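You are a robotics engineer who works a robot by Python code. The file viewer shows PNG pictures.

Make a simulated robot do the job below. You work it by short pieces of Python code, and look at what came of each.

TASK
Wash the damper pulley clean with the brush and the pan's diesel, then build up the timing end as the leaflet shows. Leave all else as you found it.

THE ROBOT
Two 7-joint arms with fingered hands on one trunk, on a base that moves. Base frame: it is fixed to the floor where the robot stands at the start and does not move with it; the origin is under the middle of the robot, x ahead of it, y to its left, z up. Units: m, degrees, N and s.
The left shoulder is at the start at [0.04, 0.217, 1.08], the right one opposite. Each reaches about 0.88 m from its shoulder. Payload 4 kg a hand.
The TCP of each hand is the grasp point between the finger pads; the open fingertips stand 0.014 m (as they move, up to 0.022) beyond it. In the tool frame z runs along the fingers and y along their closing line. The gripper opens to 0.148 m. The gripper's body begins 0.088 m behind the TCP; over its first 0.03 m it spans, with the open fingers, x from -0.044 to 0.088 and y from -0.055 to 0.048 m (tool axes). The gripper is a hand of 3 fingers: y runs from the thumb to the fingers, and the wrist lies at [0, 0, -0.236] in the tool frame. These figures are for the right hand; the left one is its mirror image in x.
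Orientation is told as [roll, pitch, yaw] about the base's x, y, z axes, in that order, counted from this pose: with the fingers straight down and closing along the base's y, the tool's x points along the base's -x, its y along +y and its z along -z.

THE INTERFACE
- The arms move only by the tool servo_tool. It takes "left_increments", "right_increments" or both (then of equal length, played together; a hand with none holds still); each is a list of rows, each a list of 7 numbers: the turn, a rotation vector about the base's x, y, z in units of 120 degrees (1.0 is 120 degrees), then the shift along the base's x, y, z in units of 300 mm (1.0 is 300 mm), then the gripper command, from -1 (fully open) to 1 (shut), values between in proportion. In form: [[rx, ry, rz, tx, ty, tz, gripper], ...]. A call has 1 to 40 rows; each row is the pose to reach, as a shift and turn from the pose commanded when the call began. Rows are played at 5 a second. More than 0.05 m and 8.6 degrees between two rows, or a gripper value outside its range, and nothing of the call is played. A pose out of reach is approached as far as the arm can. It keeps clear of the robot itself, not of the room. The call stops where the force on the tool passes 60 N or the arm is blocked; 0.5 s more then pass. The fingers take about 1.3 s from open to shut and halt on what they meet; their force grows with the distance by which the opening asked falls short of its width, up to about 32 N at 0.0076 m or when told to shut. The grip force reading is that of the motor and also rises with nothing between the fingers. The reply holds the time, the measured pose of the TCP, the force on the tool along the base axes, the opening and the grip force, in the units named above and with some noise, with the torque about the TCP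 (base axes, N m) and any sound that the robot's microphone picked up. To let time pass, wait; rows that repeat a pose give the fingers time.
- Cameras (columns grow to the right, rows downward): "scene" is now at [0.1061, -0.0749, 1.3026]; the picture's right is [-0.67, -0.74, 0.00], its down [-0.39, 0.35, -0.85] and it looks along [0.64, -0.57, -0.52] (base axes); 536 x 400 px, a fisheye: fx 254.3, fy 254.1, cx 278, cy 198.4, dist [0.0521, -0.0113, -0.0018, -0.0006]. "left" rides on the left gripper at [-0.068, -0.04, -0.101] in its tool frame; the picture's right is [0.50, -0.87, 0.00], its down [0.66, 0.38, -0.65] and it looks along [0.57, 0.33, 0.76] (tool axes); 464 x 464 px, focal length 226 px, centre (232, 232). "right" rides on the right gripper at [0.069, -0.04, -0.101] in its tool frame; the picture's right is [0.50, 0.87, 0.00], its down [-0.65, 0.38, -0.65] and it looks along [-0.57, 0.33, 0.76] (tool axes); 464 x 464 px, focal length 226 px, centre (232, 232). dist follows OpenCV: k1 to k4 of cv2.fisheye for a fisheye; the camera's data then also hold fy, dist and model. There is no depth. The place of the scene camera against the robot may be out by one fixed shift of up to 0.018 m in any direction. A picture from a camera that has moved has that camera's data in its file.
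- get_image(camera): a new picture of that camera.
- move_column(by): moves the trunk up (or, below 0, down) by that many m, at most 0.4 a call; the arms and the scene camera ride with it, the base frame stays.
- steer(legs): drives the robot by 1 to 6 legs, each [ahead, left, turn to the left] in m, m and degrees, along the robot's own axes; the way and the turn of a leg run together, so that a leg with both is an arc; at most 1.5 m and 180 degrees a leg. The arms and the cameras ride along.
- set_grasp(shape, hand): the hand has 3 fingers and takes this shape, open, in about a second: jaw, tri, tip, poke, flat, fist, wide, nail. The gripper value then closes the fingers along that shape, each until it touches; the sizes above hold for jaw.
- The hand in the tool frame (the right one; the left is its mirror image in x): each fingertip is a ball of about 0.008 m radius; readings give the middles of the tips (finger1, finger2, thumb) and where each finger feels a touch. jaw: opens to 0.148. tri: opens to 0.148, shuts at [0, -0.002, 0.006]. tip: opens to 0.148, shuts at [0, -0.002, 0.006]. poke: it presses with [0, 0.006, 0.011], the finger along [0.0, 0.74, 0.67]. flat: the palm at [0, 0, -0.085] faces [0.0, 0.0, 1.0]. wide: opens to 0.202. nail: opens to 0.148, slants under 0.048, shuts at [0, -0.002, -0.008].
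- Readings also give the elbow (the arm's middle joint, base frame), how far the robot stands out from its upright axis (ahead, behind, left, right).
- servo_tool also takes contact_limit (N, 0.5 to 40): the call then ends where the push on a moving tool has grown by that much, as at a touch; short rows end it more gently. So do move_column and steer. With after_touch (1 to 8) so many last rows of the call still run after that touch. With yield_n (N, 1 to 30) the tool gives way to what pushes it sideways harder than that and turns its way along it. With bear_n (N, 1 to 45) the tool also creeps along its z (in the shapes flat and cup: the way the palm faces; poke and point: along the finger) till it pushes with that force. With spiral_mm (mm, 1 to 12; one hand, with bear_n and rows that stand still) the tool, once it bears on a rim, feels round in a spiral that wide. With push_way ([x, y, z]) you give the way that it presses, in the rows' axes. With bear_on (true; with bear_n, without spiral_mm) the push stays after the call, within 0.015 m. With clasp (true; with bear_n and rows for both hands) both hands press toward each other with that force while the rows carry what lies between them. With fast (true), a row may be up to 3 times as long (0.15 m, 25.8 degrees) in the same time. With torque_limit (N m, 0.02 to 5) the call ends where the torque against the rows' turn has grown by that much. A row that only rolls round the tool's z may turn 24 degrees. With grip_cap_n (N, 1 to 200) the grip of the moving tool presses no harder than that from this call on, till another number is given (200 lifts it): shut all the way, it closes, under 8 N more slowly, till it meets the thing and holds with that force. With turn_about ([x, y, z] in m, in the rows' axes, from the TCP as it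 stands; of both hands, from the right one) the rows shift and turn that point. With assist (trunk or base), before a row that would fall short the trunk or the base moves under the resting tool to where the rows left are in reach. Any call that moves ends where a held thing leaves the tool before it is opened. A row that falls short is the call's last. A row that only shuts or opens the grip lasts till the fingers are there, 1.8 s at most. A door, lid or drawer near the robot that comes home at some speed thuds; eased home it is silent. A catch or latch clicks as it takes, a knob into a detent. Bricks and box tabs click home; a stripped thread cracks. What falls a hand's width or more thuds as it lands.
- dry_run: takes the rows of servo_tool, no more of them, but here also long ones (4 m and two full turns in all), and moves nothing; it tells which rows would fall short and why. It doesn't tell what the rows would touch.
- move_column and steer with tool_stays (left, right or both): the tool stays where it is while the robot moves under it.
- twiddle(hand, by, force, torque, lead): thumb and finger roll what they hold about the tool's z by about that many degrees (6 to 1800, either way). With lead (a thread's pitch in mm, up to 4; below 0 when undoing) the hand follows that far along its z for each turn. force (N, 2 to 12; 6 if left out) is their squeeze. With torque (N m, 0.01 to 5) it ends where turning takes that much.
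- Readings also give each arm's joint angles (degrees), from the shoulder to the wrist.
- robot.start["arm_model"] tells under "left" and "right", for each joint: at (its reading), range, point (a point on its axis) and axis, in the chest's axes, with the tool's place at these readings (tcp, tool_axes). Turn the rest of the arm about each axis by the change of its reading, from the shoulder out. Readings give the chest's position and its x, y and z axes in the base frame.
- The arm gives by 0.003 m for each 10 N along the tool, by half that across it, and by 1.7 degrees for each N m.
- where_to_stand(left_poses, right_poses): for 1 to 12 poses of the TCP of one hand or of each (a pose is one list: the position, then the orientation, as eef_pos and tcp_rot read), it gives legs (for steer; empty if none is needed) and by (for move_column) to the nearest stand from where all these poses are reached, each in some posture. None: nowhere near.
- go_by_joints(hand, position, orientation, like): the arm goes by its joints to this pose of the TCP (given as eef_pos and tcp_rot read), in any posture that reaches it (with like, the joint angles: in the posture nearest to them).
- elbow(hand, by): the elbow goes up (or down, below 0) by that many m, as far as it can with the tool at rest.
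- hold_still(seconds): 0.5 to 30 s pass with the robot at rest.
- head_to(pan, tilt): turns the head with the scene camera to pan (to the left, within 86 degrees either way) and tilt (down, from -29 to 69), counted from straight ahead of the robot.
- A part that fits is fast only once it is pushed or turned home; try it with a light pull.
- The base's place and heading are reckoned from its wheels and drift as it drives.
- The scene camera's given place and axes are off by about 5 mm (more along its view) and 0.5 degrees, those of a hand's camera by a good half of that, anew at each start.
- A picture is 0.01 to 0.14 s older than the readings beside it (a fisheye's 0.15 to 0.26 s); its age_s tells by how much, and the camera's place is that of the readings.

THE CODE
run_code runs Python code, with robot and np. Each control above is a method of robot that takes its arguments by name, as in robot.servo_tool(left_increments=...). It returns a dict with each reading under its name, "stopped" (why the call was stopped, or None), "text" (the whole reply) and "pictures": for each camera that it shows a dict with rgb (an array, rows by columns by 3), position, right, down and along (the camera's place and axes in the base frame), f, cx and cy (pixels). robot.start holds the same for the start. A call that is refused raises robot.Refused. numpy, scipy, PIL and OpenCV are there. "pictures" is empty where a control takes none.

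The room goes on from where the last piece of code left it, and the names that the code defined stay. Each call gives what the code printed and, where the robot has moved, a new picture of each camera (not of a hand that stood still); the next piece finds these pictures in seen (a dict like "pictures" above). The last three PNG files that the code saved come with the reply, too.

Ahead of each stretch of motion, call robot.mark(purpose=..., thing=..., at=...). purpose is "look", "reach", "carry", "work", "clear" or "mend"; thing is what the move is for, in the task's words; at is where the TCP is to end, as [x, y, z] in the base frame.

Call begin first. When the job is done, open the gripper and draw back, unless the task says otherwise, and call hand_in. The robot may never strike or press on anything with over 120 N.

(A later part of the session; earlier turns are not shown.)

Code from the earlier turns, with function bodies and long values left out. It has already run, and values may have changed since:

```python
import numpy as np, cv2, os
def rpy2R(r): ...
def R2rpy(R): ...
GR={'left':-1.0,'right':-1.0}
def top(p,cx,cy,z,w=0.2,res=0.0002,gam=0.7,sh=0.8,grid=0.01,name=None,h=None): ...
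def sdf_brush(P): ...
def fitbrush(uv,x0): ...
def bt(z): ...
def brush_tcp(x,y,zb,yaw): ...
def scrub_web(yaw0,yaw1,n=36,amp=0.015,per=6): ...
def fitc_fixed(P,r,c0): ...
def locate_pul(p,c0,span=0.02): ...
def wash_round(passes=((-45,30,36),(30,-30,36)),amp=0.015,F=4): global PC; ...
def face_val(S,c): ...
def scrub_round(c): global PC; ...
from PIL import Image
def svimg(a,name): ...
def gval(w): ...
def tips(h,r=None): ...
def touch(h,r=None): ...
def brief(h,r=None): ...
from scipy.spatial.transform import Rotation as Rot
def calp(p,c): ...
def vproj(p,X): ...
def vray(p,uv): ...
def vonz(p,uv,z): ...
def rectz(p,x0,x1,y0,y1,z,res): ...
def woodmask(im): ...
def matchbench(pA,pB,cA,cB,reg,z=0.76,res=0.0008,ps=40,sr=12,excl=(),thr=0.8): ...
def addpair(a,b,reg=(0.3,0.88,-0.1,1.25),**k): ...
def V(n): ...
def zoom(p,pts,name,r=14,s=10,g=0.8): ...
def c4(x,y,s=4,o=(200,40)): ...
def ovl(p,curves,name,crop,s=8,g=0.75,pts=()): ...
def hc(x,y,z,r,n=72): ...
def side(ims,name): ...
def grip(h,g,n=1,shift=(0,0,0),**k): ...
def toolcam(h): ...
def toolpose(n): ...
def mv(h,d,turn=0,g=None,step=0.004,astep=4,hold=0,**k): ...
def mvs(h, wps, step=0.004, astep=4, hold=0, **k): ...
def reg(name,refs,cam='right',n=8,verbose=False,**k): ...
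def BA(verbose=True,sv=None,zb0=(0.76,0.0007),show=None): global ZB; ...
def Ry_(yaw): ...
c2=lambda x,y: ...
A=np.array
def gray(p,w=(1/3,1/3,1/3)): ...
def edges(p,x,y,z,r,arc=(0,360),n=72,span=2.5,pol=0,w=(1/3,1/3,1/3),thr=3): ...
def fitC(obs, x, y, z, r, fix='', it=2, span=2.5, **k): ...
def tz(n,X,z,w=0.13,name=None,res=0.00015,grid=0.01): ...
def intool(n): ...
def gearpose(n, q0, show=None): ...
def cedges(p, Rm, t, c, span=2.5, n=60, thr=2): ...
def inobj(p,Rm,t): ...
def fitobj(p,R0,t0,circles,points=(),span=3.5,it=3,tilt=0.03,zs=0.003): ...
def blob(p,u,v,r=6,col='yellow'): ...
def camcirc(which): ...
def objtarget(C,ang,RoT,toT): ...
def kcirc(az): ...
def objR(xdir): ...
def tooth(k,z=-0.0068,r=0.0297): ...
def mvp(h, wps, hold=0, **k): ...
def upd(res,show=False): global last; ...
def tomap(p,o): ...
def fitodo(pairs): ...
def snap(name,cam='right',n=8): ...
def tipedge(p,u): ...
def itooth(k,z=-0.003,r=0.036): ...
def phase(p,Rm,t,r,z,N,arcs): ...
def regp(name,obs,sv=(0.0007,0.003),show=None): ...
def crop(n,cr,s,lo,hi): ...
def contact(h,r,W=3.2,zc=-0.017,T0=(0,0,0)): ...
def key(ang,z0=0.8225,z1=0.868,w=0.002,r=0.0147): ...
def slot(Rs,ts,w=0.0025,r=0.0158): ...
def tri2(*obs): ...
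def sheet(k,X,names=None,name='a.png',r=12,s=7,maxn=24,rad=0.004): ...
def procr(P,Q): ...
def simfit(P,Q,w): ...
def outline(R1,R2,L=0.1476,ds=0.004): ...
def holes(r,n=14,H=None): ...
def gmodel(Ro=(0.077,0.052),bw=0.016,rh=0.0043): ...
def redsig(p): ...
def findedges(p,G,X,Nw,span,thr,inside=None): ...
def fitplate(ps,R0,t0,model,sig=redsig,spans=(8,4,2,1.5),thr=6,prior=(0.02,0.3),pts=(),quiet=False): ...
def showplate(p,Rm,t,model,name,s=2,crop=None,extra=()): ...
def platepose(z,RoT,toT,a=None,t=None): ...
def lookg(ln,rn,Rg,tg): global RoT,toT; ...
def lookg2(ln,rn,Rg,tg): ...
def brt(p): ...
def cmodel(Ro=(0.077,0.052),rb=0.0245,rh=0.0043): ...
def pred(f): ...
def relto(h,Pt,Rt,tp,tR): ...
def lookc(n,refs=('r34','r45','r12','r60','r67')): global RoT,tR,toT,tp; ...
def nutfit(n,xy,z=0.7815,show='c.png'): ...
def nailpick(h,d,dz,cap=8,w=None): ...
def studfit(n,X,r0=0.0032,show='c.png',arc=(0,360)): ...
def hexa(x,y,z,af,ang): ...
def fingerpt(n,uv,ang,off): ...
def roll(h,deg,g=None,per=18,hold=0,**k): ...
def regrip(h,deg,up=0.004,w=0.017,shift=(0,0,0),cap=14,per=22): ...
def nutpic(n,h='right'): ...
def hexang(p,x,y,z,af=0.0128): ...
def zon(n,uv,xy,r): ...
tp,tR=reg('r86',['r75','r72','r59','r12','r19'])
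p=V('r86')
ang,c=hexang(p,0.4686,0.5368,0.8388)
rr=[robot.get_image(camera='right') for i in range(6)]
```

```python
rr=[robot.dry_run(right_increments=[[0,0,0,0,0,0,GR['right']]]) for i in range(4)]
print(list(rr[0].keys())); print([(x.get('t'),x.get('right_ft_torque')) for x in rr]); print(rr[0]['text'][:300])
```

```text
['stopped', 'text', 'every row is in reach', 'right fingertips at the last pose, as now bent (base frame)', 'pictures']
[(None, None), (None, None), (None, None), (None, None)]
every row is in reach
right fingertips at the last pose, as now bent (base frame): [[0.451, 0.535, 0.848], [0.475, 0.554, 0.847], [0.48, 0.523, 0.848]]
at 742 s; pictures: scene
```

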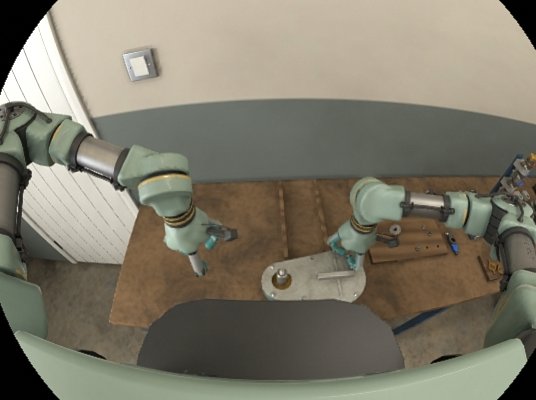

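```python
d=A([-0.0006,-0.0007,0]); 
Rt=rpy2R([0,0,88]); rv=np.degrees(Rot.from_matrix(Rt@tR.T).as_rotvec()); n=7
rows=[[*(rv*(i+1)/n/120),*(d/0.3),GR['right']] for i in range(n)]
r=upd(robot.servo_tool(right_increments=rows))
r=mvs('right',[((0,0,-0.008),0,None,0.002)],contact_limit=2); brief('right')
r=grip('right',1,1,grip_cap_n=9); brief('right'); ims=[nutpic('r87')]
r=roll('right',-30,per=6); brief('right'); ims.append(nutpic('r88'))
side(ims,'c.png')
```

```text
t 745.5 stop: None | right [0.4673, 0.5352, 0.8323] [0.3, -0.1, 87.9] F [-1.3, 0.3, 0.7] T [0.02, 0.0, -0.01] w 0.0195 gf 0.1
   tips [[0.0144, 0.0092, -0.0081], [-0.0163, 0.0089, -0.0076], [-0.0005, -0.0173, -0.0079]] right no touch
t 746.5 stop: None | right [0.4657, 0.5376, 0.8345] [0.2, -0.2, 87.8] F [-4.3, 0.4, 10.5] T [0.02, 0.09, -0.02] w 0.0096 gf 4.4
   tips [[0.0107, 0.006, -0.0078], [-0.0083, 0.005, -0.0076], [0.0002, -0.0164, -0.0073]] right_touch: [-, [-0.0046, 0.0023, 0.0], -]
t 748.0 stop: stopped in row 5 (right hand): the held thing left the tool; the commanded pose is now the measured one | right [0.4715, 0.5395, 0.8377] [-0.1, -0.1, 68.0] F [1.4, 3.6, 8.5] T [0.0, -0.18, -0.03] w 0.0056 gf 8.8
   tips [[0.0031, 0.0013, -0.0121], [-0.0063, 0.0024, -0.0095], [-0.0003, -0.0101, -0.0109]] right_touch: [-, [-0.0007, 0.0025, -0.0065], -]
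   | stopped in row 5 (right hand): the held thing left the tool; the commanded pose is now the measured one
at 748 s; pictures: scene, right, c.png
```

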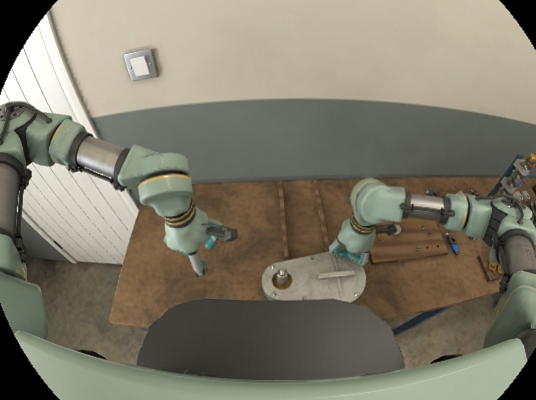

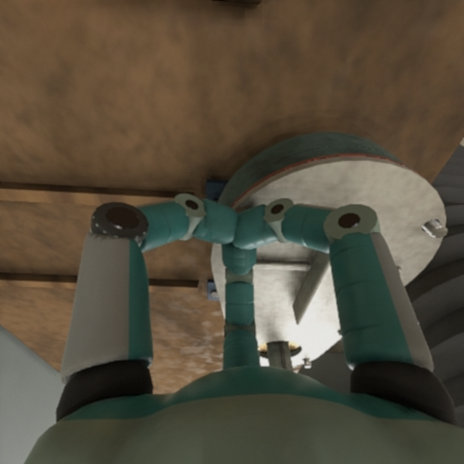

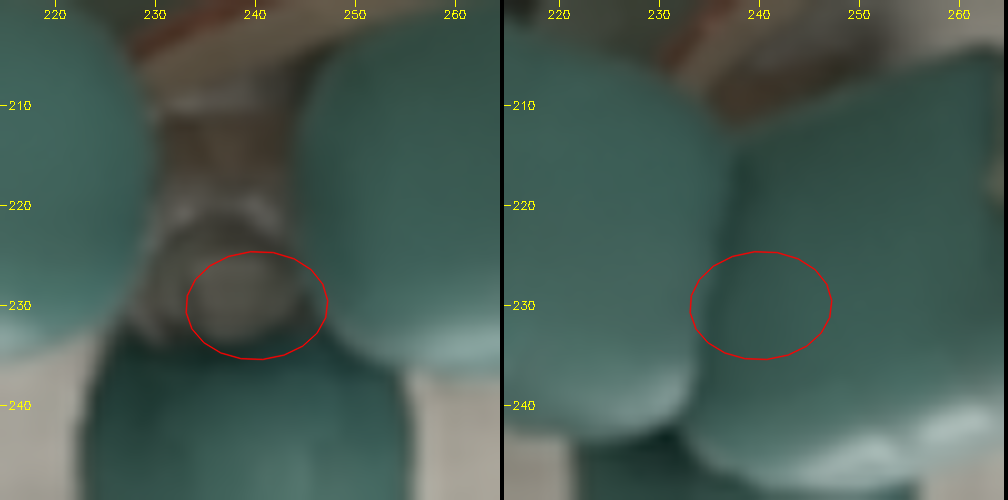

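```python
robot.mark(purpose='mend',thing='cover nut',at=[0.4675,0.5365,0.835])
r=mvs('right',[((0,0,0.001),0,gval(0.02),0.004),((-0.003,-0.002,0.002),0,None,0.004)],hold=1); brief('right')
tp,tR=reg('r89',['r75','r72','r86','r12','r19']); print(tp,R2rpy(tR))
p=V('r89'); ang,c=hexang(p,0.4686,0.5368,0.8388); print(ang,c)
side([crop('r89',(218,198,262,243),14,30,140),ovl(p,[hexa(*c,0.8388,0.0128,ang),hc(*c,0.842,0.0032,20)],None,(218,198,262,243),s=14,g=0.8),top(p,*c,0.8388,w=0.03,res=0.00005,gam=0.7,sh=1.0,grid=0.005)],'c.png')
```

```text
t 749.0 stop: None | right [0.466, 0.5369, 0.8374] [-0.1, 0.0, 68.1] F [0.5, -0.6, -0.4] T [0.02, 0.0, 0.04] w 0.0198 gf 0.1
   tips [[0.0158, 0.0103, -0.0079], [-0.0162, 0.0083, -0.0076], [0.0003, -0.0178, -0.0088]] right no touch
r89 matches [80, 80, 80, 80, 80] corr mm [ 0.07 -1.76  0.5 ] deg [-0.06 -0.    0.06] rms 0.54
[0.4668 0.5378 0.8374] [-0.1024  0.0093 68.2171]
53.0 [0.4692 0.5374]
at 749 s; pictures: scene, right, c.png
```

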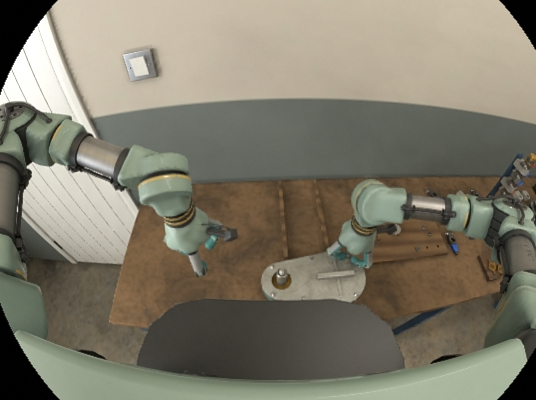

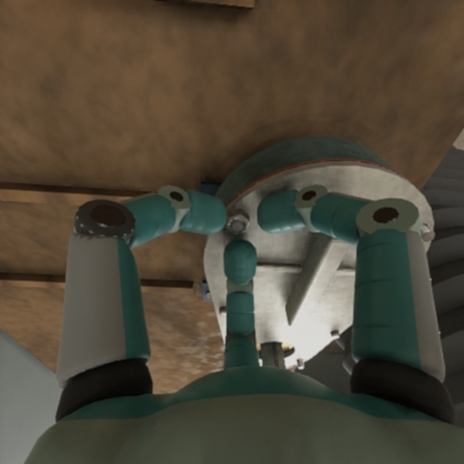

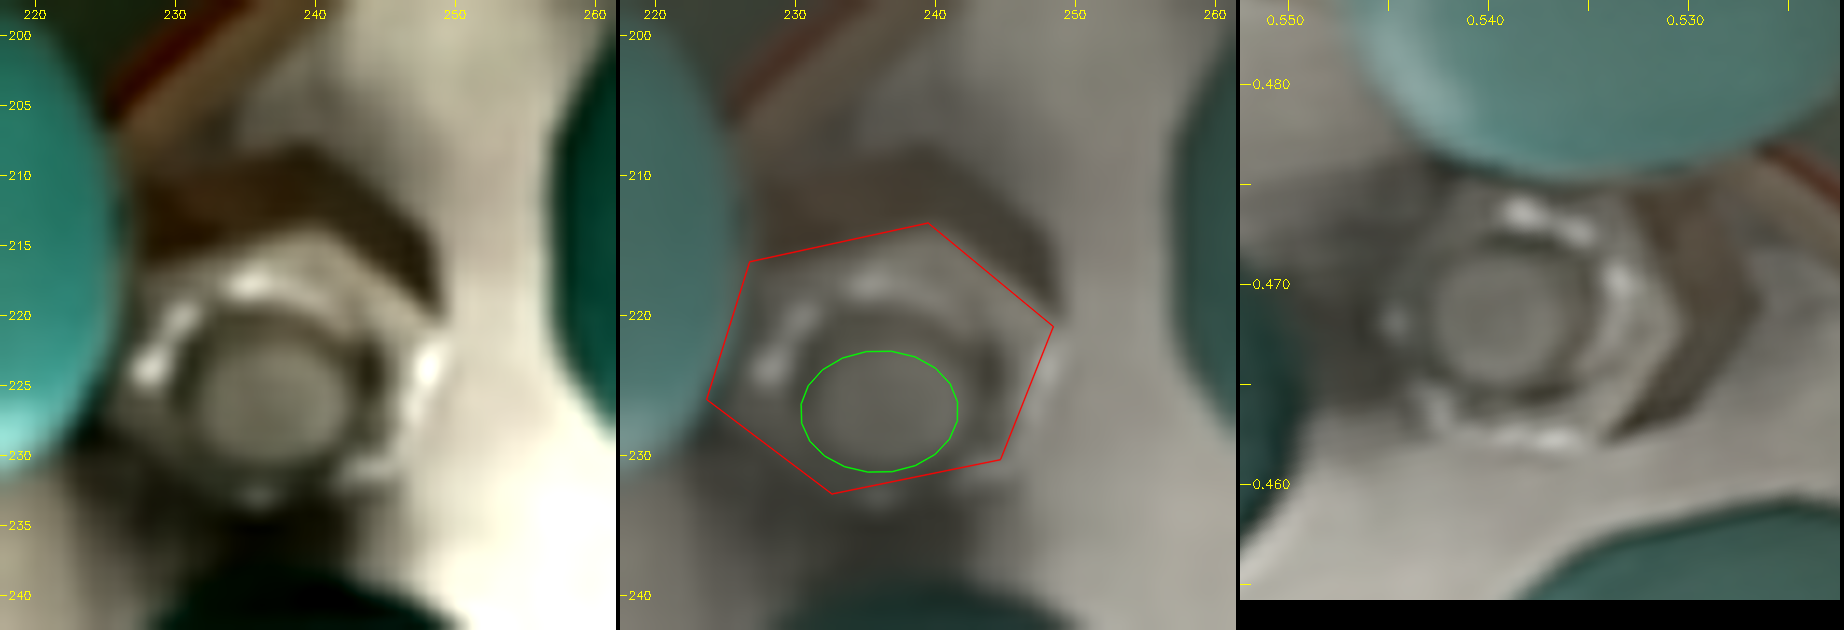

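```python
robot.mark(purpose='work',thing='cover nut',at=[0.468,0.5362,0.835])
r=mvs('right',[((0.002,-0.0007,0),16,None,0.004),((0.002,-0.0007,-0.0026),16,None,0.003)],astep=8); brief('right'); ims=[nutpic('r90')]
r=grip('right',1,1,grip_cap_n=9); brief('right'); ims.append(nutpic('r91'))
side(ims,'c.png')
```

```text
t 750.0 stop: None | right [0.4685, 0.5366, 0.8357] [-0.4, -0.2, 84.1] F [0.0, 0.2, 0.4] T [-0.01, -0.03, -0.01] w 0.0199 gf 0.1
   tips [[0.0154, 0.0091, -0.0082], [-0.0162, 0.0083, -0.0076], [0.0003, -0.0178, -0.0088]] right no touch
t 751.7 stop: None | right [0.4709, 0.5321, 0.8372] [-0.3, -0.2, 83.9] F [1.4, -4.9, 3.7] T [0.07, 0.01, 0.0] w 0.0014 gf 8.9
   tips [[0.005, 0.0028, -0.0089], [-0.004, 0.0023, -0.0102], [0.0001, -0.0058, -0.0091]] right no touch
at 752 s; pictures: scene, right, c.png
```

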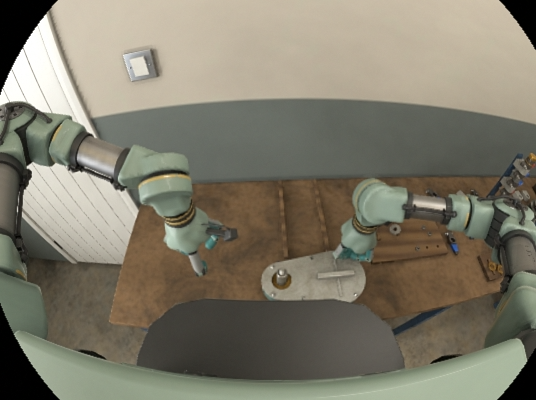

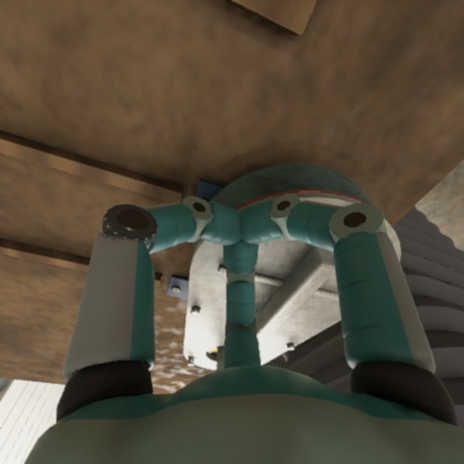

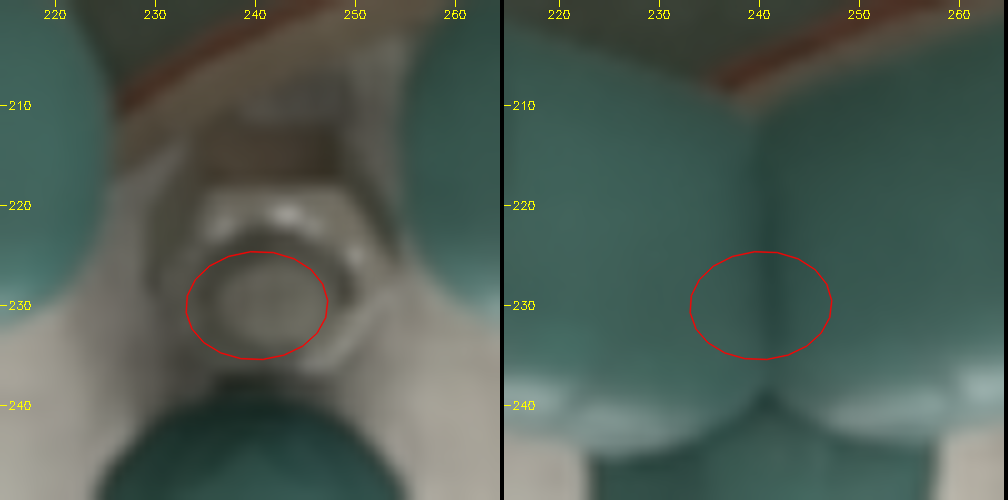

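```python
robot.mark(purpose='mend',thing='cover nut',at=[0.468,0.5362,0.834])
r=mvs('right',[((0,0,0.002),0,gval(0.0165),0.004),((-0.0006,-0.0003,0.002),30,None,0.004),((-0.0006,-0.0003,0),30,None,0.004)],astep=8); brief('right')
r=robot.servo_tool(right_increments=[[0,0,0,0,0,0,GR['right']]]*4,bear_n=3); upd(r); brief('right'); ims=[nutpic('r92')]
side(ims,'c.png')
```

```text
t 753.2 stop: None | right [0.4684, 0.5356, 0.8361] [-0.1, -0.2, 113.9] F [-0.1, -1.0, -0.1] T [-0.02, 0.02, 0.0] w 0.0164 gf 0.1
   tips [[0.0138, 0.008, -0.0083], [-0.0136, 0.0086, -0.0076], [0.0008, -0.016, -0.0072]] right no touch
t 754.4 stop: None | right [0.4677, 0.5358, 0.8327] [-0.2, -0.2, 113.9] F [-0.8, 0.4, 3.5] T [0.03, 0.03, 0.03] w 0.0166 gf 0.1
   tips [[0.0138, 0.008, -0.0083], [-0.0136, 0.0086, -0.0076], [0.0008, -0.016, -0.0072]] right no touch
at 754 s; pictures: scene, right, c.png
```

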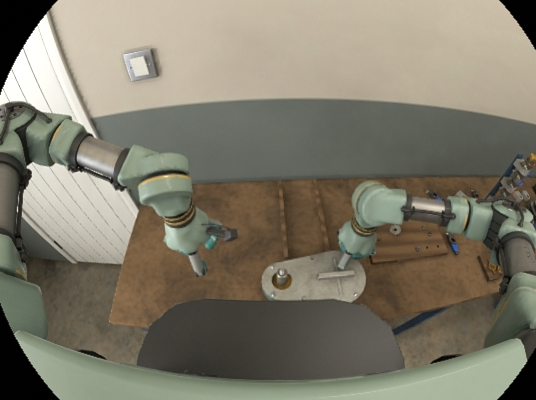

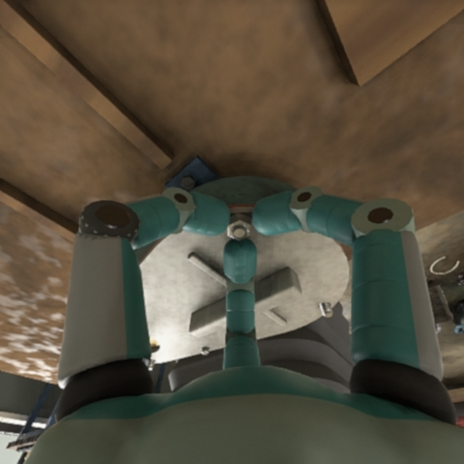

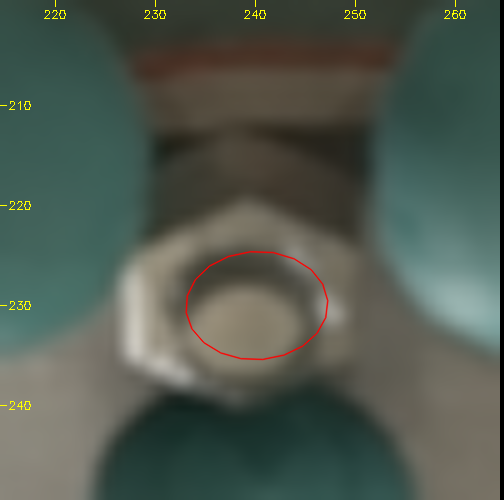

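```python
robot.mark(purpose='work',thing='cover nut',at=[0.468,0.5358,0.833])
r=robot.servo_tool(right_increments=[[0,0,0,0,0,0,1]]*2,bear_n=3,grip_cap_n=7); GR['right']=1; upd(r); brief('right'); ims=[nutpic('r93')]
r=roll('right',-45,per=6,bear_n=3); brief('right'); ims.append(nutpic('r94'))
side(ims,'c.png')
```

```text
t 755.4 stop: None | right [0.4684, 0.5354, 0.834] [-0.2, -0.2, 113.9] F [0.5, 0.3, 3.3] T [0.03, 0.01, 0.01] w 0.0078 gf 5.4
   tips [[0.0102, 0.0055, -0.0093], [-0.0109, 0.0058, -0.008], [-0.0003, -0.0112, -0.0086]] right_touch: [[0.0056, 0.0037, -0.0014], [-0.0061, 0.0029, -0.0009], [0.0, -0.0059, -0.0018]]
t 757.6 stop: None | right [0.4685, 0.5372, 0.831] [-0.1, 0.2, 69.3] F [2.9, 3.4, 1.6] T [-0.06, 0.19, 0.11] w 0.0073 gf 6.8
   tips [[0.0095, 0.0036, -0.0098], [-0.0077, 0.0048, -0.0095], [0.0, -0.0085, -0.0097]] right_touch: [[0.006, 0.0032, -0.0082], [-0.005, 0.0024, -0.0077], [-0.0001, -0.0049, -0.0061]]
at 760 s; pictures: scene, right, c.png
```

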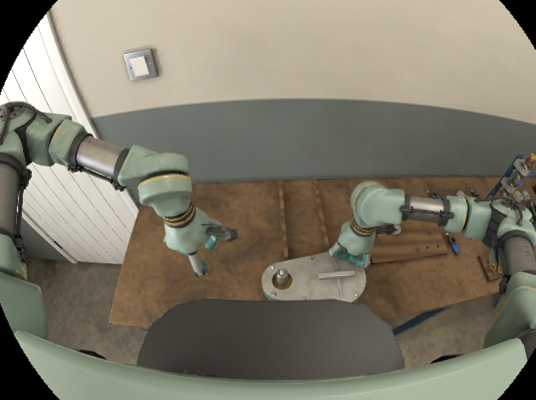

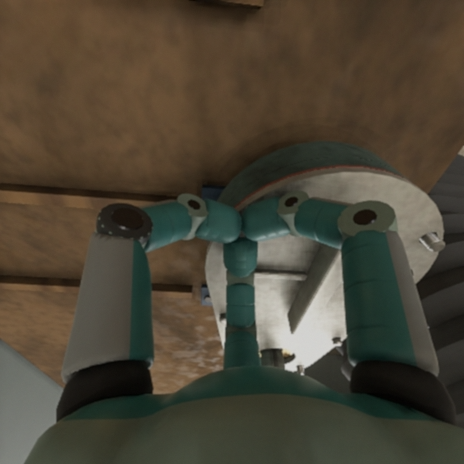

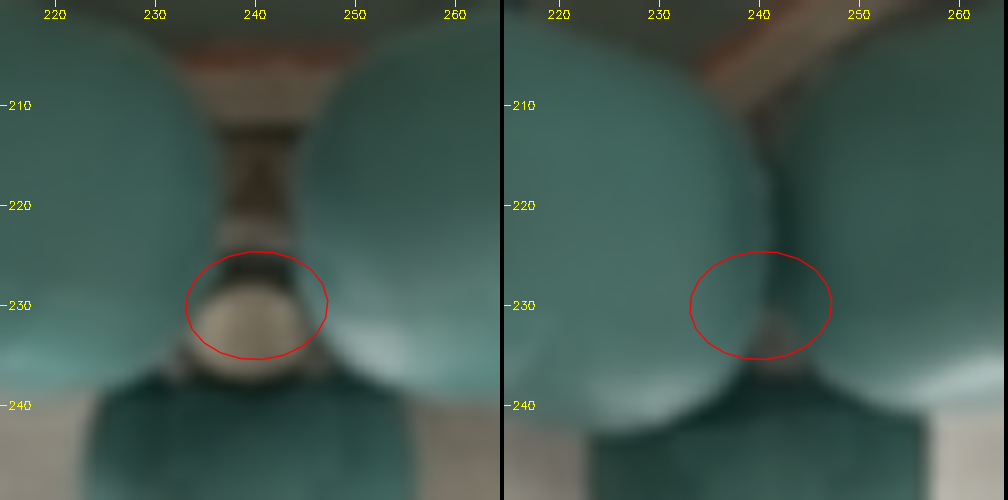

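```python
r=mvs('right',[((0,0,0.002),0,gval(0.02),0.004),((0,0,0.012),0,None,0.005)],hold=1); brief('right')
tp,tR=reg('r95',['r75','r72','r86','r12','r19']); print(tp,R2rpy(tR))
p=V('r95'); ang,c=hexang(p,0.4686,0.5368,0.8395); print(ang,c)
side([crop('r95',(218,196,262,241),14,30,140),ovl(p,[hexa(*c,0.8395,0.0128,ang),hc(*c,0.842,0.0032,20)],None,(218,196,262,241),s=14,g=0.8)],'c.png')
```

```text
t 764.3 stop: None | right [0.4682, 0.5356, 0.8428] [-0.3, 0.0, 69.1] F [-0.2, 0.3, 0.2] T [0.02, -0.02, -0.01] w 0.02 gf 0.1
   tips [[0.0165, 0.0093, -0.0083], [-0.0164, 0.0093, -0.0078], [-0.0005, -0.0177, -0.0082]] right no touch
r95 matches [80, 80, 80, 80, 80] corr mm [-0.13 -0.92  0.24] deg [-0.11 -0.06 -0.09] rms 0.55
[0.4683 0.5361 0.8418] [-0.286   0.0201 69.0995]
36.0 [0.4689 0.5368]
at 764 s; pictures: scene, right, c.png
```

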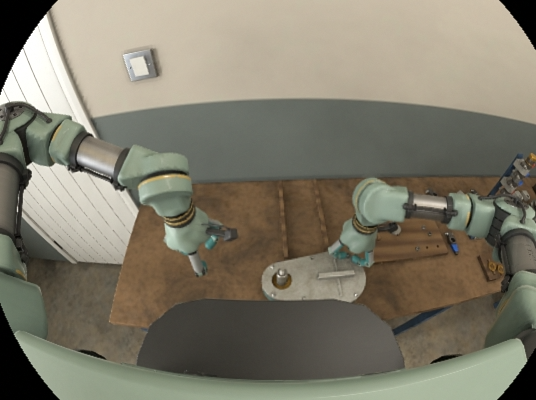

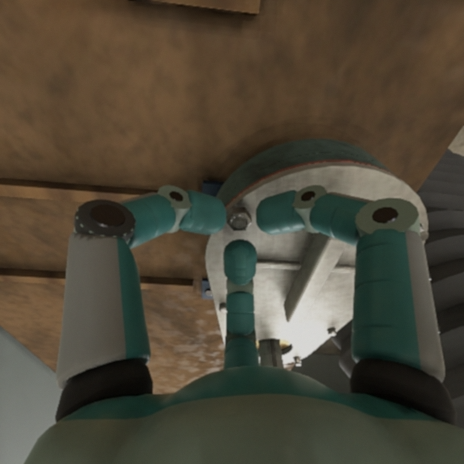

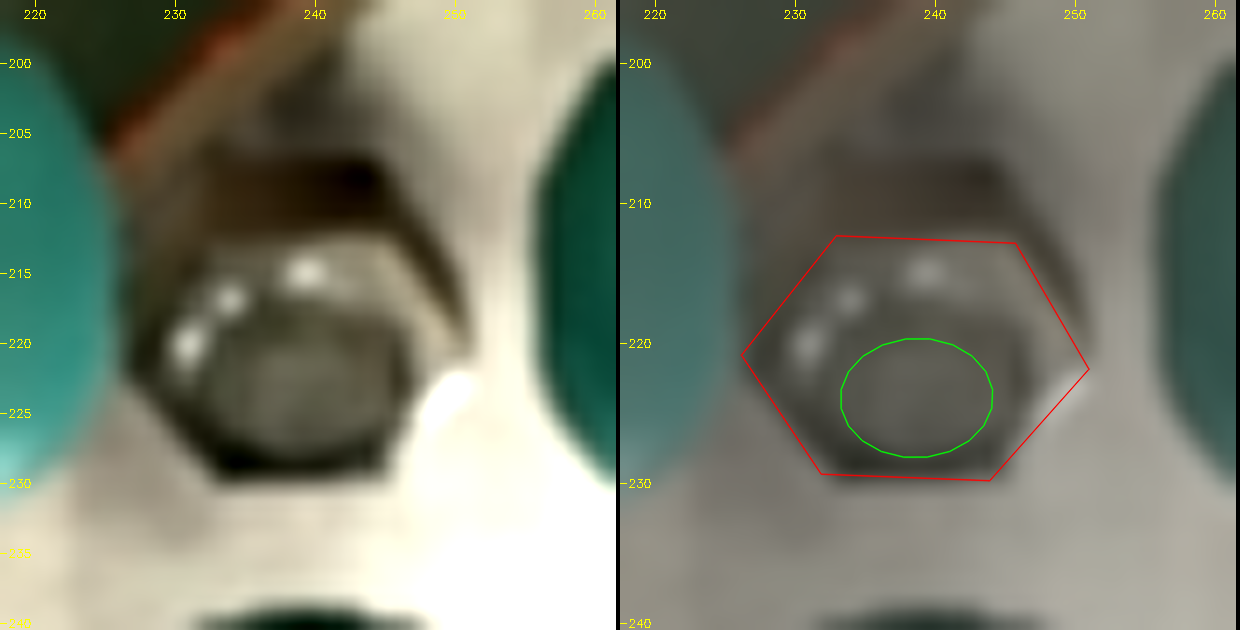

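```python
r=mvs('right',[((0.0003,0.0005,-0.002),60,gval(0.015),0.004),((0.0003,0.0005,-0.0065),60,None,0.003)],astep=8); brief('right')
r=robot.servo_tool(right_increments=[[0,0,0,0,0,0,GR['right']]]*3+[[0,0,0,0,0,0,gval(0.0075)]]*2,bear_n=3,grip_cap_n=14); GR['right']=gval(0.0075); upd(r); brief('right'); ims=[nutpic('r96')]
r=roll('right',-100,per=10,bear_n=3); brief('right'); ims.append(nutpic('r97'))
side(ims,'c.png')
```

```text
t 766.7 stop: None | right [0.4698, 0.5357, 0.8349] [-0.3, -0.3, 129.0] F [1.7, -0.3, 0.2] T [-0.01, -0.01, -0.03] w 0.0171 gf 0.0
   tips [[0.0137, 0.0076, -0.0096], [-0.0138, 0.0075, -0.0082], [0.0006, -0.016, -0.0083]] right no touch
t 768.7 stop: None | right [0.4699, 0.5362, 0.835] [-0.4, -0.2, 129.0] F [-0.6, 0.0, 4.2] T [-0.01, 0.04, 0.01] w 0.0088 gf 4.9
   tips [[0.0065, 0.0036, -0.0132], [-0.0062, 0.004, -0.0113], [-0.0005, -0.0094, -0.0108]] right_touch: [[0.0028, 0.0023, -0.0061], [-0.0028, 0.0015, -0.0066], [0.0011, -0.0043, -0.0057]]
t 769.4 stop: stopped in row 1 (right hand): the held thing left the tool; the commanded pose is now the measured one | right [0.4693, 0.5363, 0.8384] [-0.4, -0.3, 128.9] F [-1.9, 0.6, 6.1] T [0.02, 0.02, 0.01] w 0.0076 gf 0.0
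   tips [[0.0104, 0.0065, -0.0081], [-0.0103, 0.0062, -0.0096], [-0.0002, -0.0114, -0.0079]] right no touch
   | stopped in row 1 (right hand): the held thing left the tool; the commanded pose is now the measured one
at 769 s; pictures: scene, right, c.png
```

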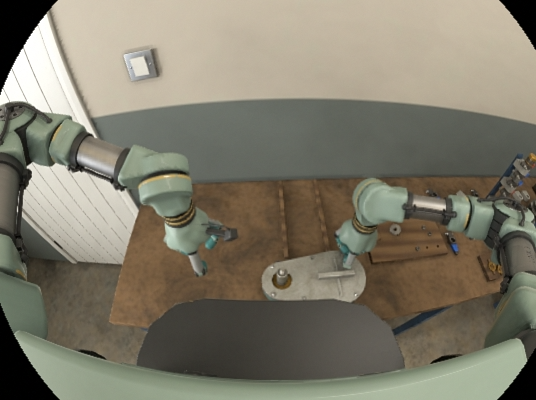

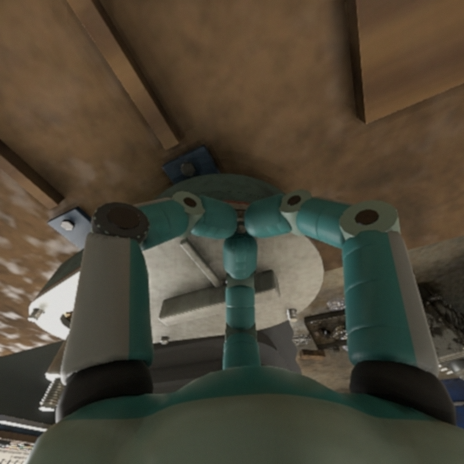

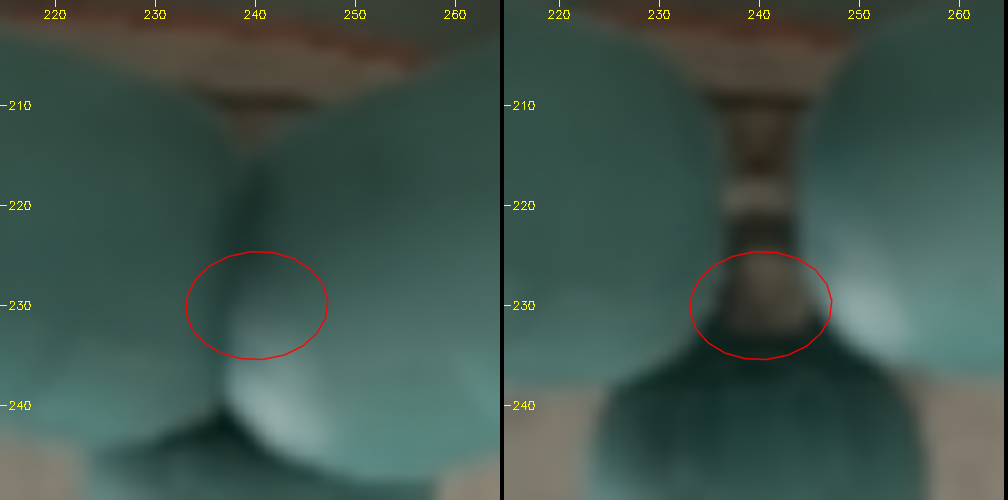

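```python
r=grip('right',gval(0.016),1); 
r=robot.servo_tool(right_increments=[[0,0,0,0,0,0,GR['right']]]*5,bear_n=7); upd(r); brief('right'); ims=[nutpic('r98')]
side(ims,'c.png')
```

```text
t 772.5 stop: None | right [0.4713, 0.5374, 0.8331] [-0.7, -0.2, 128.9] F [1.7, -0.6, 8.0] T [-0.01, 0.04, -0.01] w 0.0172 gf 0.0
   tips [[0.014, 0.0077, -0.0093], [-0.0139, 0.0078, -0.0087], [0.0, -0.0147, -0.0092]] right_touch: [[0.0081, 0.0091, -0.0011], [-0.0096, 0.0057, -0.0007], [-0.0012, -0.0112, -0.0018]]
at 772 s; pictures: scene, right, c.png
```

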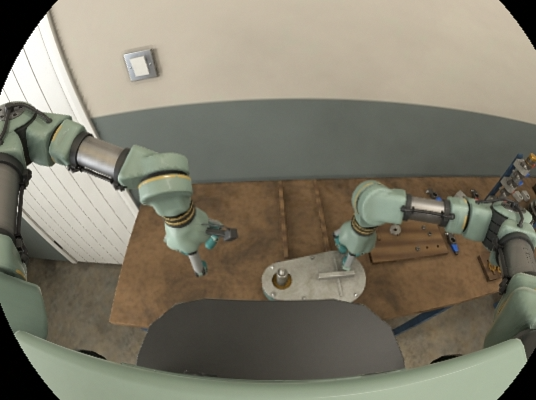

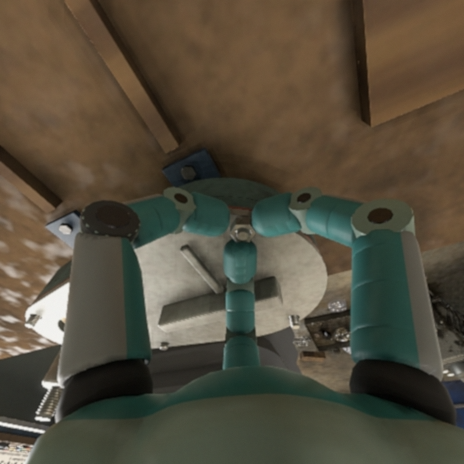

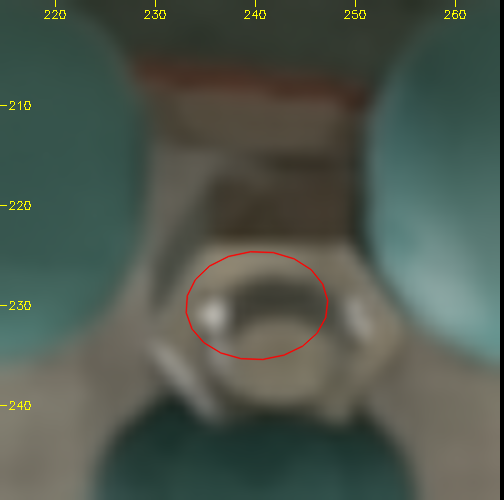

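```python
s=A([-0.0014,-0.0009,0])/0.3
r=robot.servo_tool(right_increments=[[0,0,0,*s,GR['right']]]*2+[[0,0,0,*s,1]]*2,bear_n=7,grip_cap_n=8); GR['right']=1; upd(r); brief('right'); ims.append(nutpic('r99'))
r=roll('right',-45,per=9,bear_n=7); brief('right'); ims.append(nutpic('r100'))
side(ims,'c.png')
```

```text
t 773.9 stop: None | right [0.4697, 0.537, 0.8328] [-0.7, -0.2, 128.9] F [2.0, 0.7, 1.5] T [-0.05, -0.09, 0.01] w 0.0071 gf 8.0
   tips [[0.0104, 0.0053, -0.0091], [-0.0095, 0.0045, -0.0093], [0.0005, -0.0117, -0.0092]] right no touch
t 775.6 stop: None | right [0.4694, 0.5368, 0.8298] [0.0, 0.0, 84.1] F [-1.1, -2.1, 4.5] T [-0.12, 0.46, 0.03] w 0.0072 gf 7.8
   tips [[0.0076, 0.0045, -0.0101], [-0.0085, 0.0049, -0.0099], [0.0005, -0.0091, -0.0096]] right_touch: [[0.0056, 0.0025, -0.008], [-0.0062, 0.0028, -0.0077], [0.0, -0.0048, -0.0069]]
at 776 s; pictures: scene, right, c.png
```

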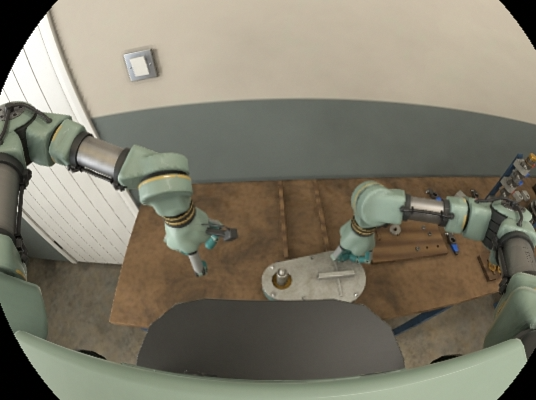

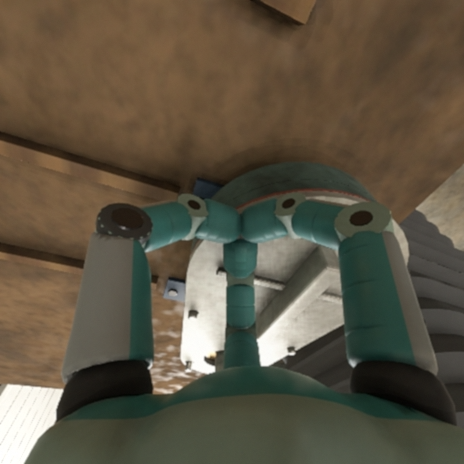

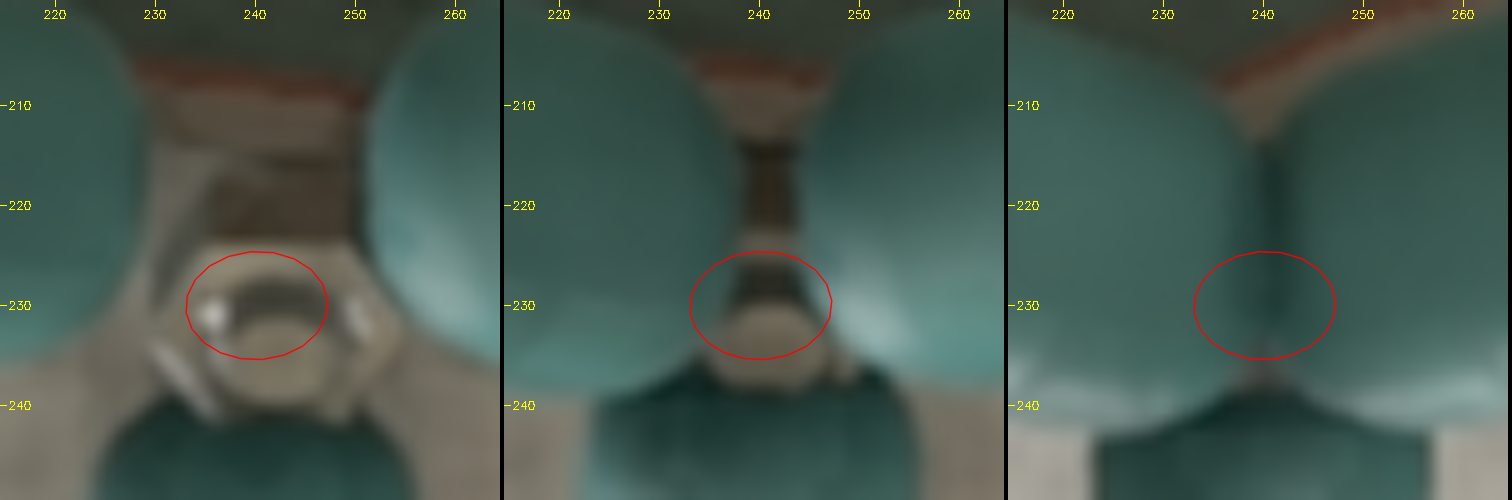

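```python
r=mvs('right',[((0,0,0.002),0,gval(0.02),0.004),((0,0,0.012),0,None,0.005)],hold=1); brief('right')
tp,tR=reg('r101',['r75','r72','r86','r12','r19']); print(tp,R2rpy(tR))
p=V('r101'); ang,c=hexang(p,0.4686,0.5368,0.8395); print(ang,c)
side([crop('r101',(218,196,262,241),14,30,140),ovl(p,[hexa(*c,0.8395,0.0128,ang),hc(*c,0.842,0.0032,20)],None,(218,196,262,241),s=14,g=0.8)],'c.png')
```

```text
t 776.8 stop: None | right [0.468, 0.5338, 0.8404] [-0.3, 0.0, 83.9] F [0.9, -0.7, -0.1] T [0.0, -0.02, 0.0] w 0.0202 gf 0.1
   tips [[0.016, 0.0091, -0.0082], [-0.0162, 0.0097, -0.0078], [0.0001, -0.0178, -0.0086]] right no touch
r101 matches [80, 80, 80, 19, 80] corr mm [-0.2  -0.85  1.3 ] deg [-0.04 -0.16 -0.  ] rms 0.66
[0.4682 0.5354 0.8399] [-0.3511  0.0273 83.9023]
54.0 [0.4686 0.5371]
at 777 s; pictures: scene, right, c.png
```

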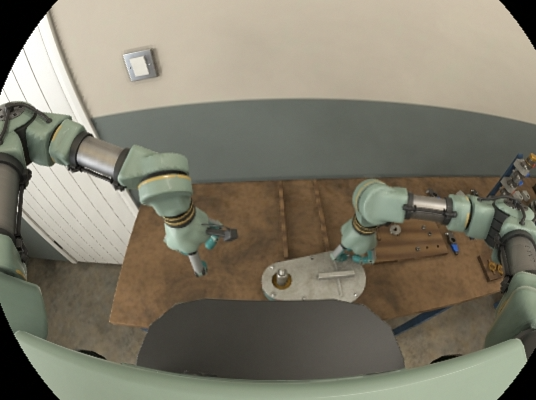

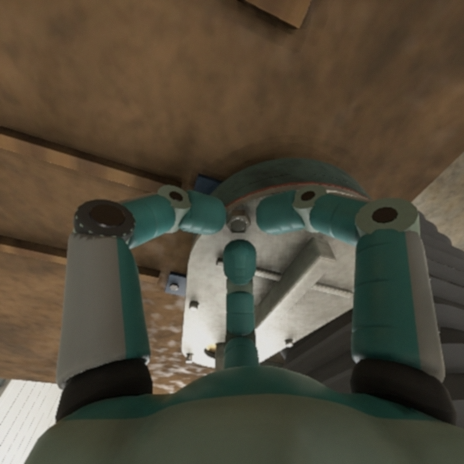

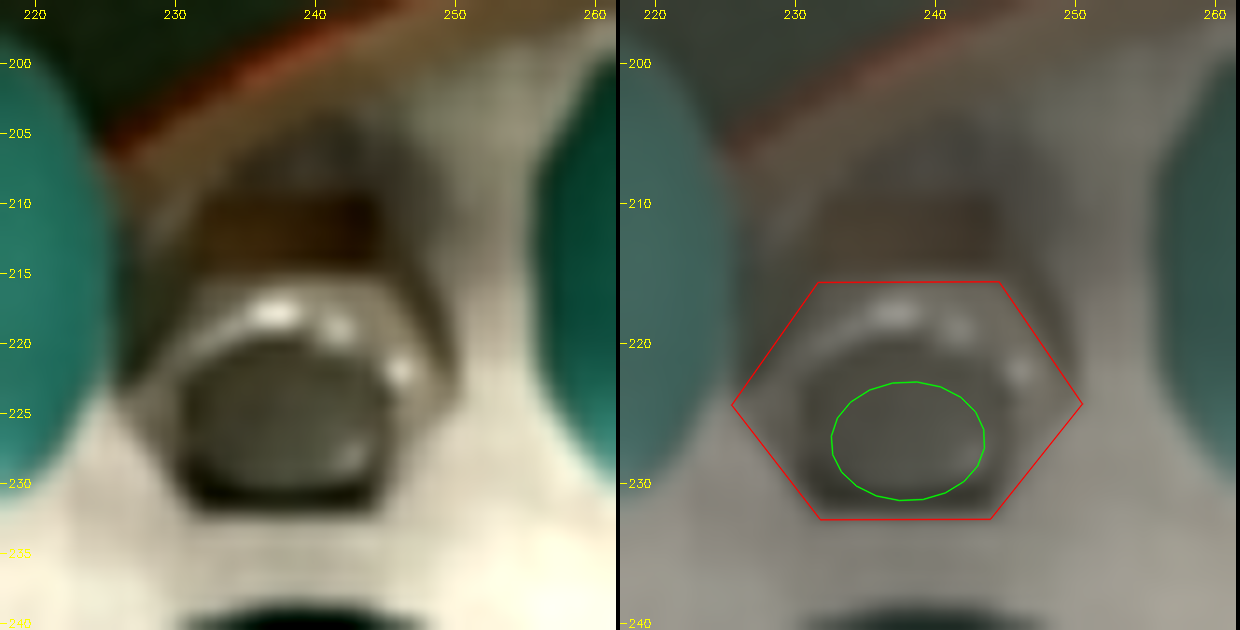

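```python
def nutlook(n,X,refs,z=0.8395):
    tp,tR=reg(n,refs); p=V(n); ang,c=hexang(p,X[0],X[1],z); print('flats',ang,'centre',c.round(4),'minus tool',((c-tp[:2])*1000).round(1),'tool z',round(tp[2],4),'yaw',R2rpy(tR).round(1))
    return np.hstack([crop(n,(218,196,262,241),12,30,150),ovl(p,[hexa(*c,z,0.0128,ang),hc(*c,0.842,0.0032,20)],None,(218,196,262,241),s=12,g=0.8)])
r=mvs('right',[((0.0002,0.0012,-0.001),43,gval(0.015),0.004),((0.0002,0.0012,-0.0055),43,None,0.003)],astep=8)
r=robot.servo_tool(right_increments=[[0,0,0,0,0,0,GR['right']]]*5+[[0,0,0,0,0,0,1]]*2,bear_n=4,grip_cap_n=8); GR['right']=1; upd(r); brief('right'); ims=[nutpic('r102')]
r=roll('right',-112,per=14); brief('right'); ims.append(nutpic('r103'))
r=mvs('right',[((0,0,0.002),0,gval(0.019),0.004),((0,0,0.007),0,None,0.005)],hold=1); brief('right')
ims.append(nutlook('r104',(0.4686,0.5368),['r75','r72','r86','r12','r19'])); side(ims,'c.png')
```

```text
t 780.8 stop: None | right [0.4696, 0.5373, 0.8363] [-0.6, -0.1, 127.0] F [1.7, 2.2, 11.0] T [0.03, 0.06, -0.02] w 0.0078 gf 7.3
   tips [[0.0082, 0.0043, -0.0093], [-0.0091, 0.0057, -0.01], [0.0001, -0.0115, -0.0095]] right_touch: [[0.0069, 0.0037, -0.0027], [-0.0036, 0.0055, -0.0017], [0.001, -0.0059, -0.0029]]
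t 783.0 stop: None | right [0.4697, 0.5371, 0.8365] [-0.6, -0.4, 15.2] F [-1.1, 0.2, 12.7] T [0.01, 0.05, 0.0] w 0.0062 gf 8.1
   tips [[0.0075, 0.0045, -0.0103], [-0.0074, 0.0038, -0.0101], [-0.0007, -0.0078, -0.0104]] right no touch
t 784.0 stop: None | right [0.4687, 0.5346, 0.8391] [-0.6, -0.2, 15.2] F [0.2, 0.0, 1.2] T [-0.01, -0.01, 0.0] w 0.019 gf 0.1
   tips [[0.0149, 0.0088, -0.0086], [-0.0146, 0.0102, -0.0079], [0.0, -0.0183, -0.0084]] right no touch
r104 matches [47, 49, 80, 50, 80] corr mm [-0.23 -0.77  0.7 ] deg [-0.03 -0.04  0.05] rms 0.57
flats 39.0 centre [0.4677 0.5365] minus tool [-1.3 -0.2] tool z 0.8387 yaw [-0.6 -0.1 15.1]
at 784 s; pictures: scene, right
```

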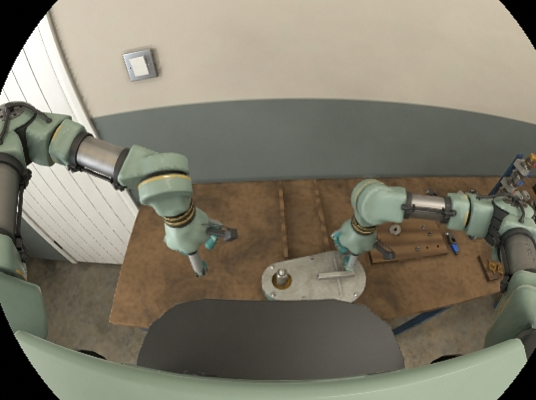

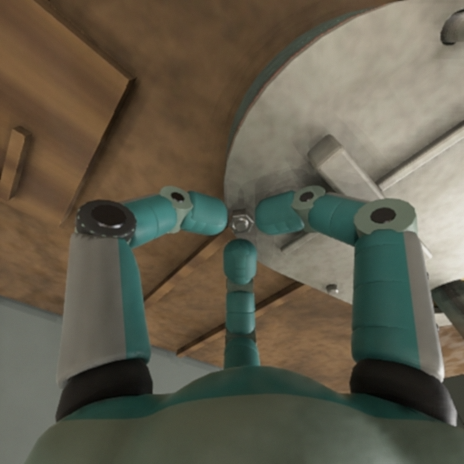

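```python
side(ims,'d.png')
```

```text
at 784 s; pictures: none, as the robot has not moved
```

```python
side(ims[:2],'c.png'); side(ims[2:],'d.png')
```

```text
at 784 s; pictures: c.png, d.png
```

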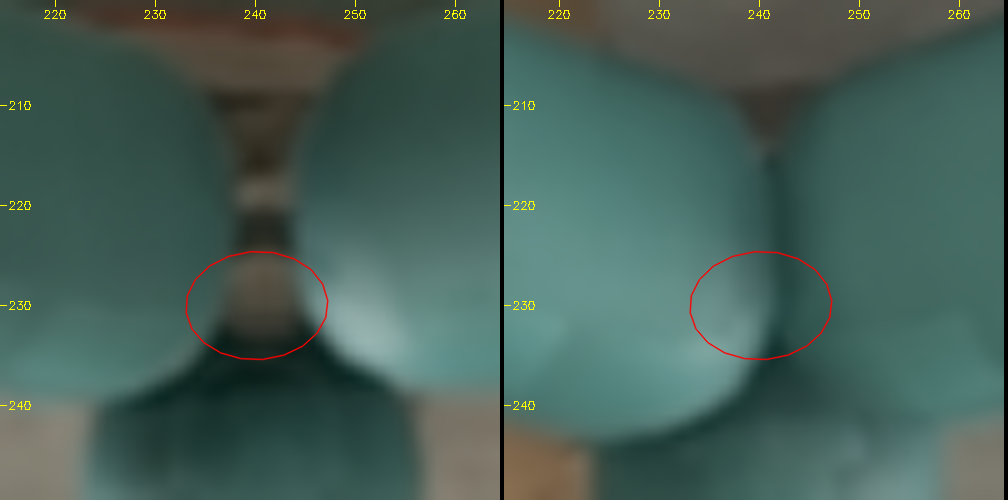

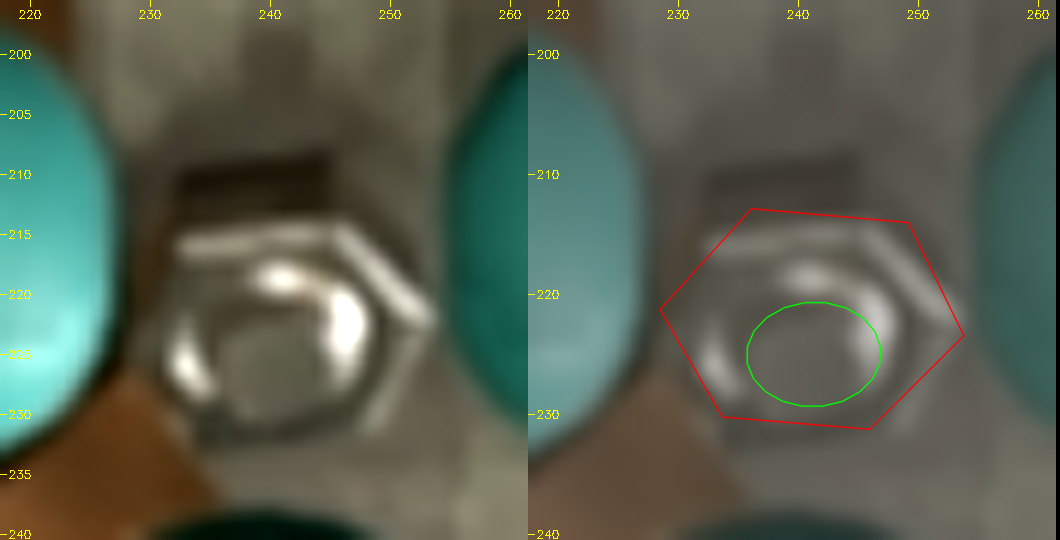

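```python
r=mvs('right',[((-0.0006,0.0004,-0.004),7,gval(0.0152),0.003)],astep=8)
r=robot.servo_tool(right_increments=[[0,0,0,0,0,0,GR['right']]]*5,bear_n=6); upd(r); brief('right'); ims=[nutpic('r105')]
r=robot.servo_tool(right_increments=[[0,0,0,0,0,0,1]]*2,bear_n=5,grip_cap_n=8); GR['right']=1; upd(r); brief('right'); ims.append(nutpic('r106'))
r=roll('right',-25,per=5); brief('right'); ims.append(nutpic('r107')); side(ims,'c.png')
r=mvs('right',[((0,0,0.001),0,gval(0.019),0.004),((0,0,0.009),0,None,0.005)],hold=1); brief('right')
Image.fromarray(nutlook('r108',(0.4686,0.5368),['r104','r86','r12','r19'])).save('d.png')
```

```text
t 786.2 stop: None | right [0.4683, 0.5365, 0.8327] [-0.5, -0.1, 22.1] F [1.0, 0.2, 6.0] T [0.01, 0.09, 0.0] w 0.0157 gf 0.1
   tips [[0.0136, 0.007, -0.0092], [-0.0144, 0.0082, -0.009], [0.0004, -0.0143, -0.0071]] right no touch
t 787.3 stop: None | right [0.469, 0.536, 0.8348] [-0.5, -0.1, 22.1] F [-0.9, -0.8, 15.0] T [0.02, -0.04, 0.06] w 0.0077 gf 8.1
   tips [[0.0095, 0.0055, -0.0087], [-0.0107, 0.0055, -0.008], [-0.0003, -0.0108, -0.008]] right_touch: [[0.0039, 0.0071, -0.0025], [-0.0066, 0.0017, -0.0016], [0.0038, -0.0063, -0.0025]]
t 788.8 stop: None | right [0.4685, 0.5365, 0.8364] [-0.3, -0.1, -3.1] F [-0.9, -0.6, 13.7] T [-0.03, 0.0, -0.03] w 0.0071 gf 7.6
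   tips [[0.0071, 0.0042, -0.01], [-0.0069, 0.004, -0.01], [-0.0002, -0.0083, -0.01]] right no touch
t 789.9 stop: None | right [0.4688, 0.5354, 0.84] [-0.4, 0.0, -3.1] F [0.2, 0.7, -0.3] T [-0.02, 0.01, 0.0] w 0.0189 gf 0.0
   tips [[0.0147, 0.0091, -0.0086], [-0.0151, 0.0092, -0.009], [-0.0002, -0.0177, -0.0074]] right no touch
r108 matches [33, 80, 80, 54] corr mm [-0.28  0.55  0.66] deg [-0.04 -0.17  0.1 ] rms 0.49
flats 46.0 centre [0.4677 0.5368] minus tool [-1.6 -0.3] tool z 0.8395 yaw [-0.3  0.2 -3.2]
at 790 s; pictures: scene, right, c.png, d.png
```

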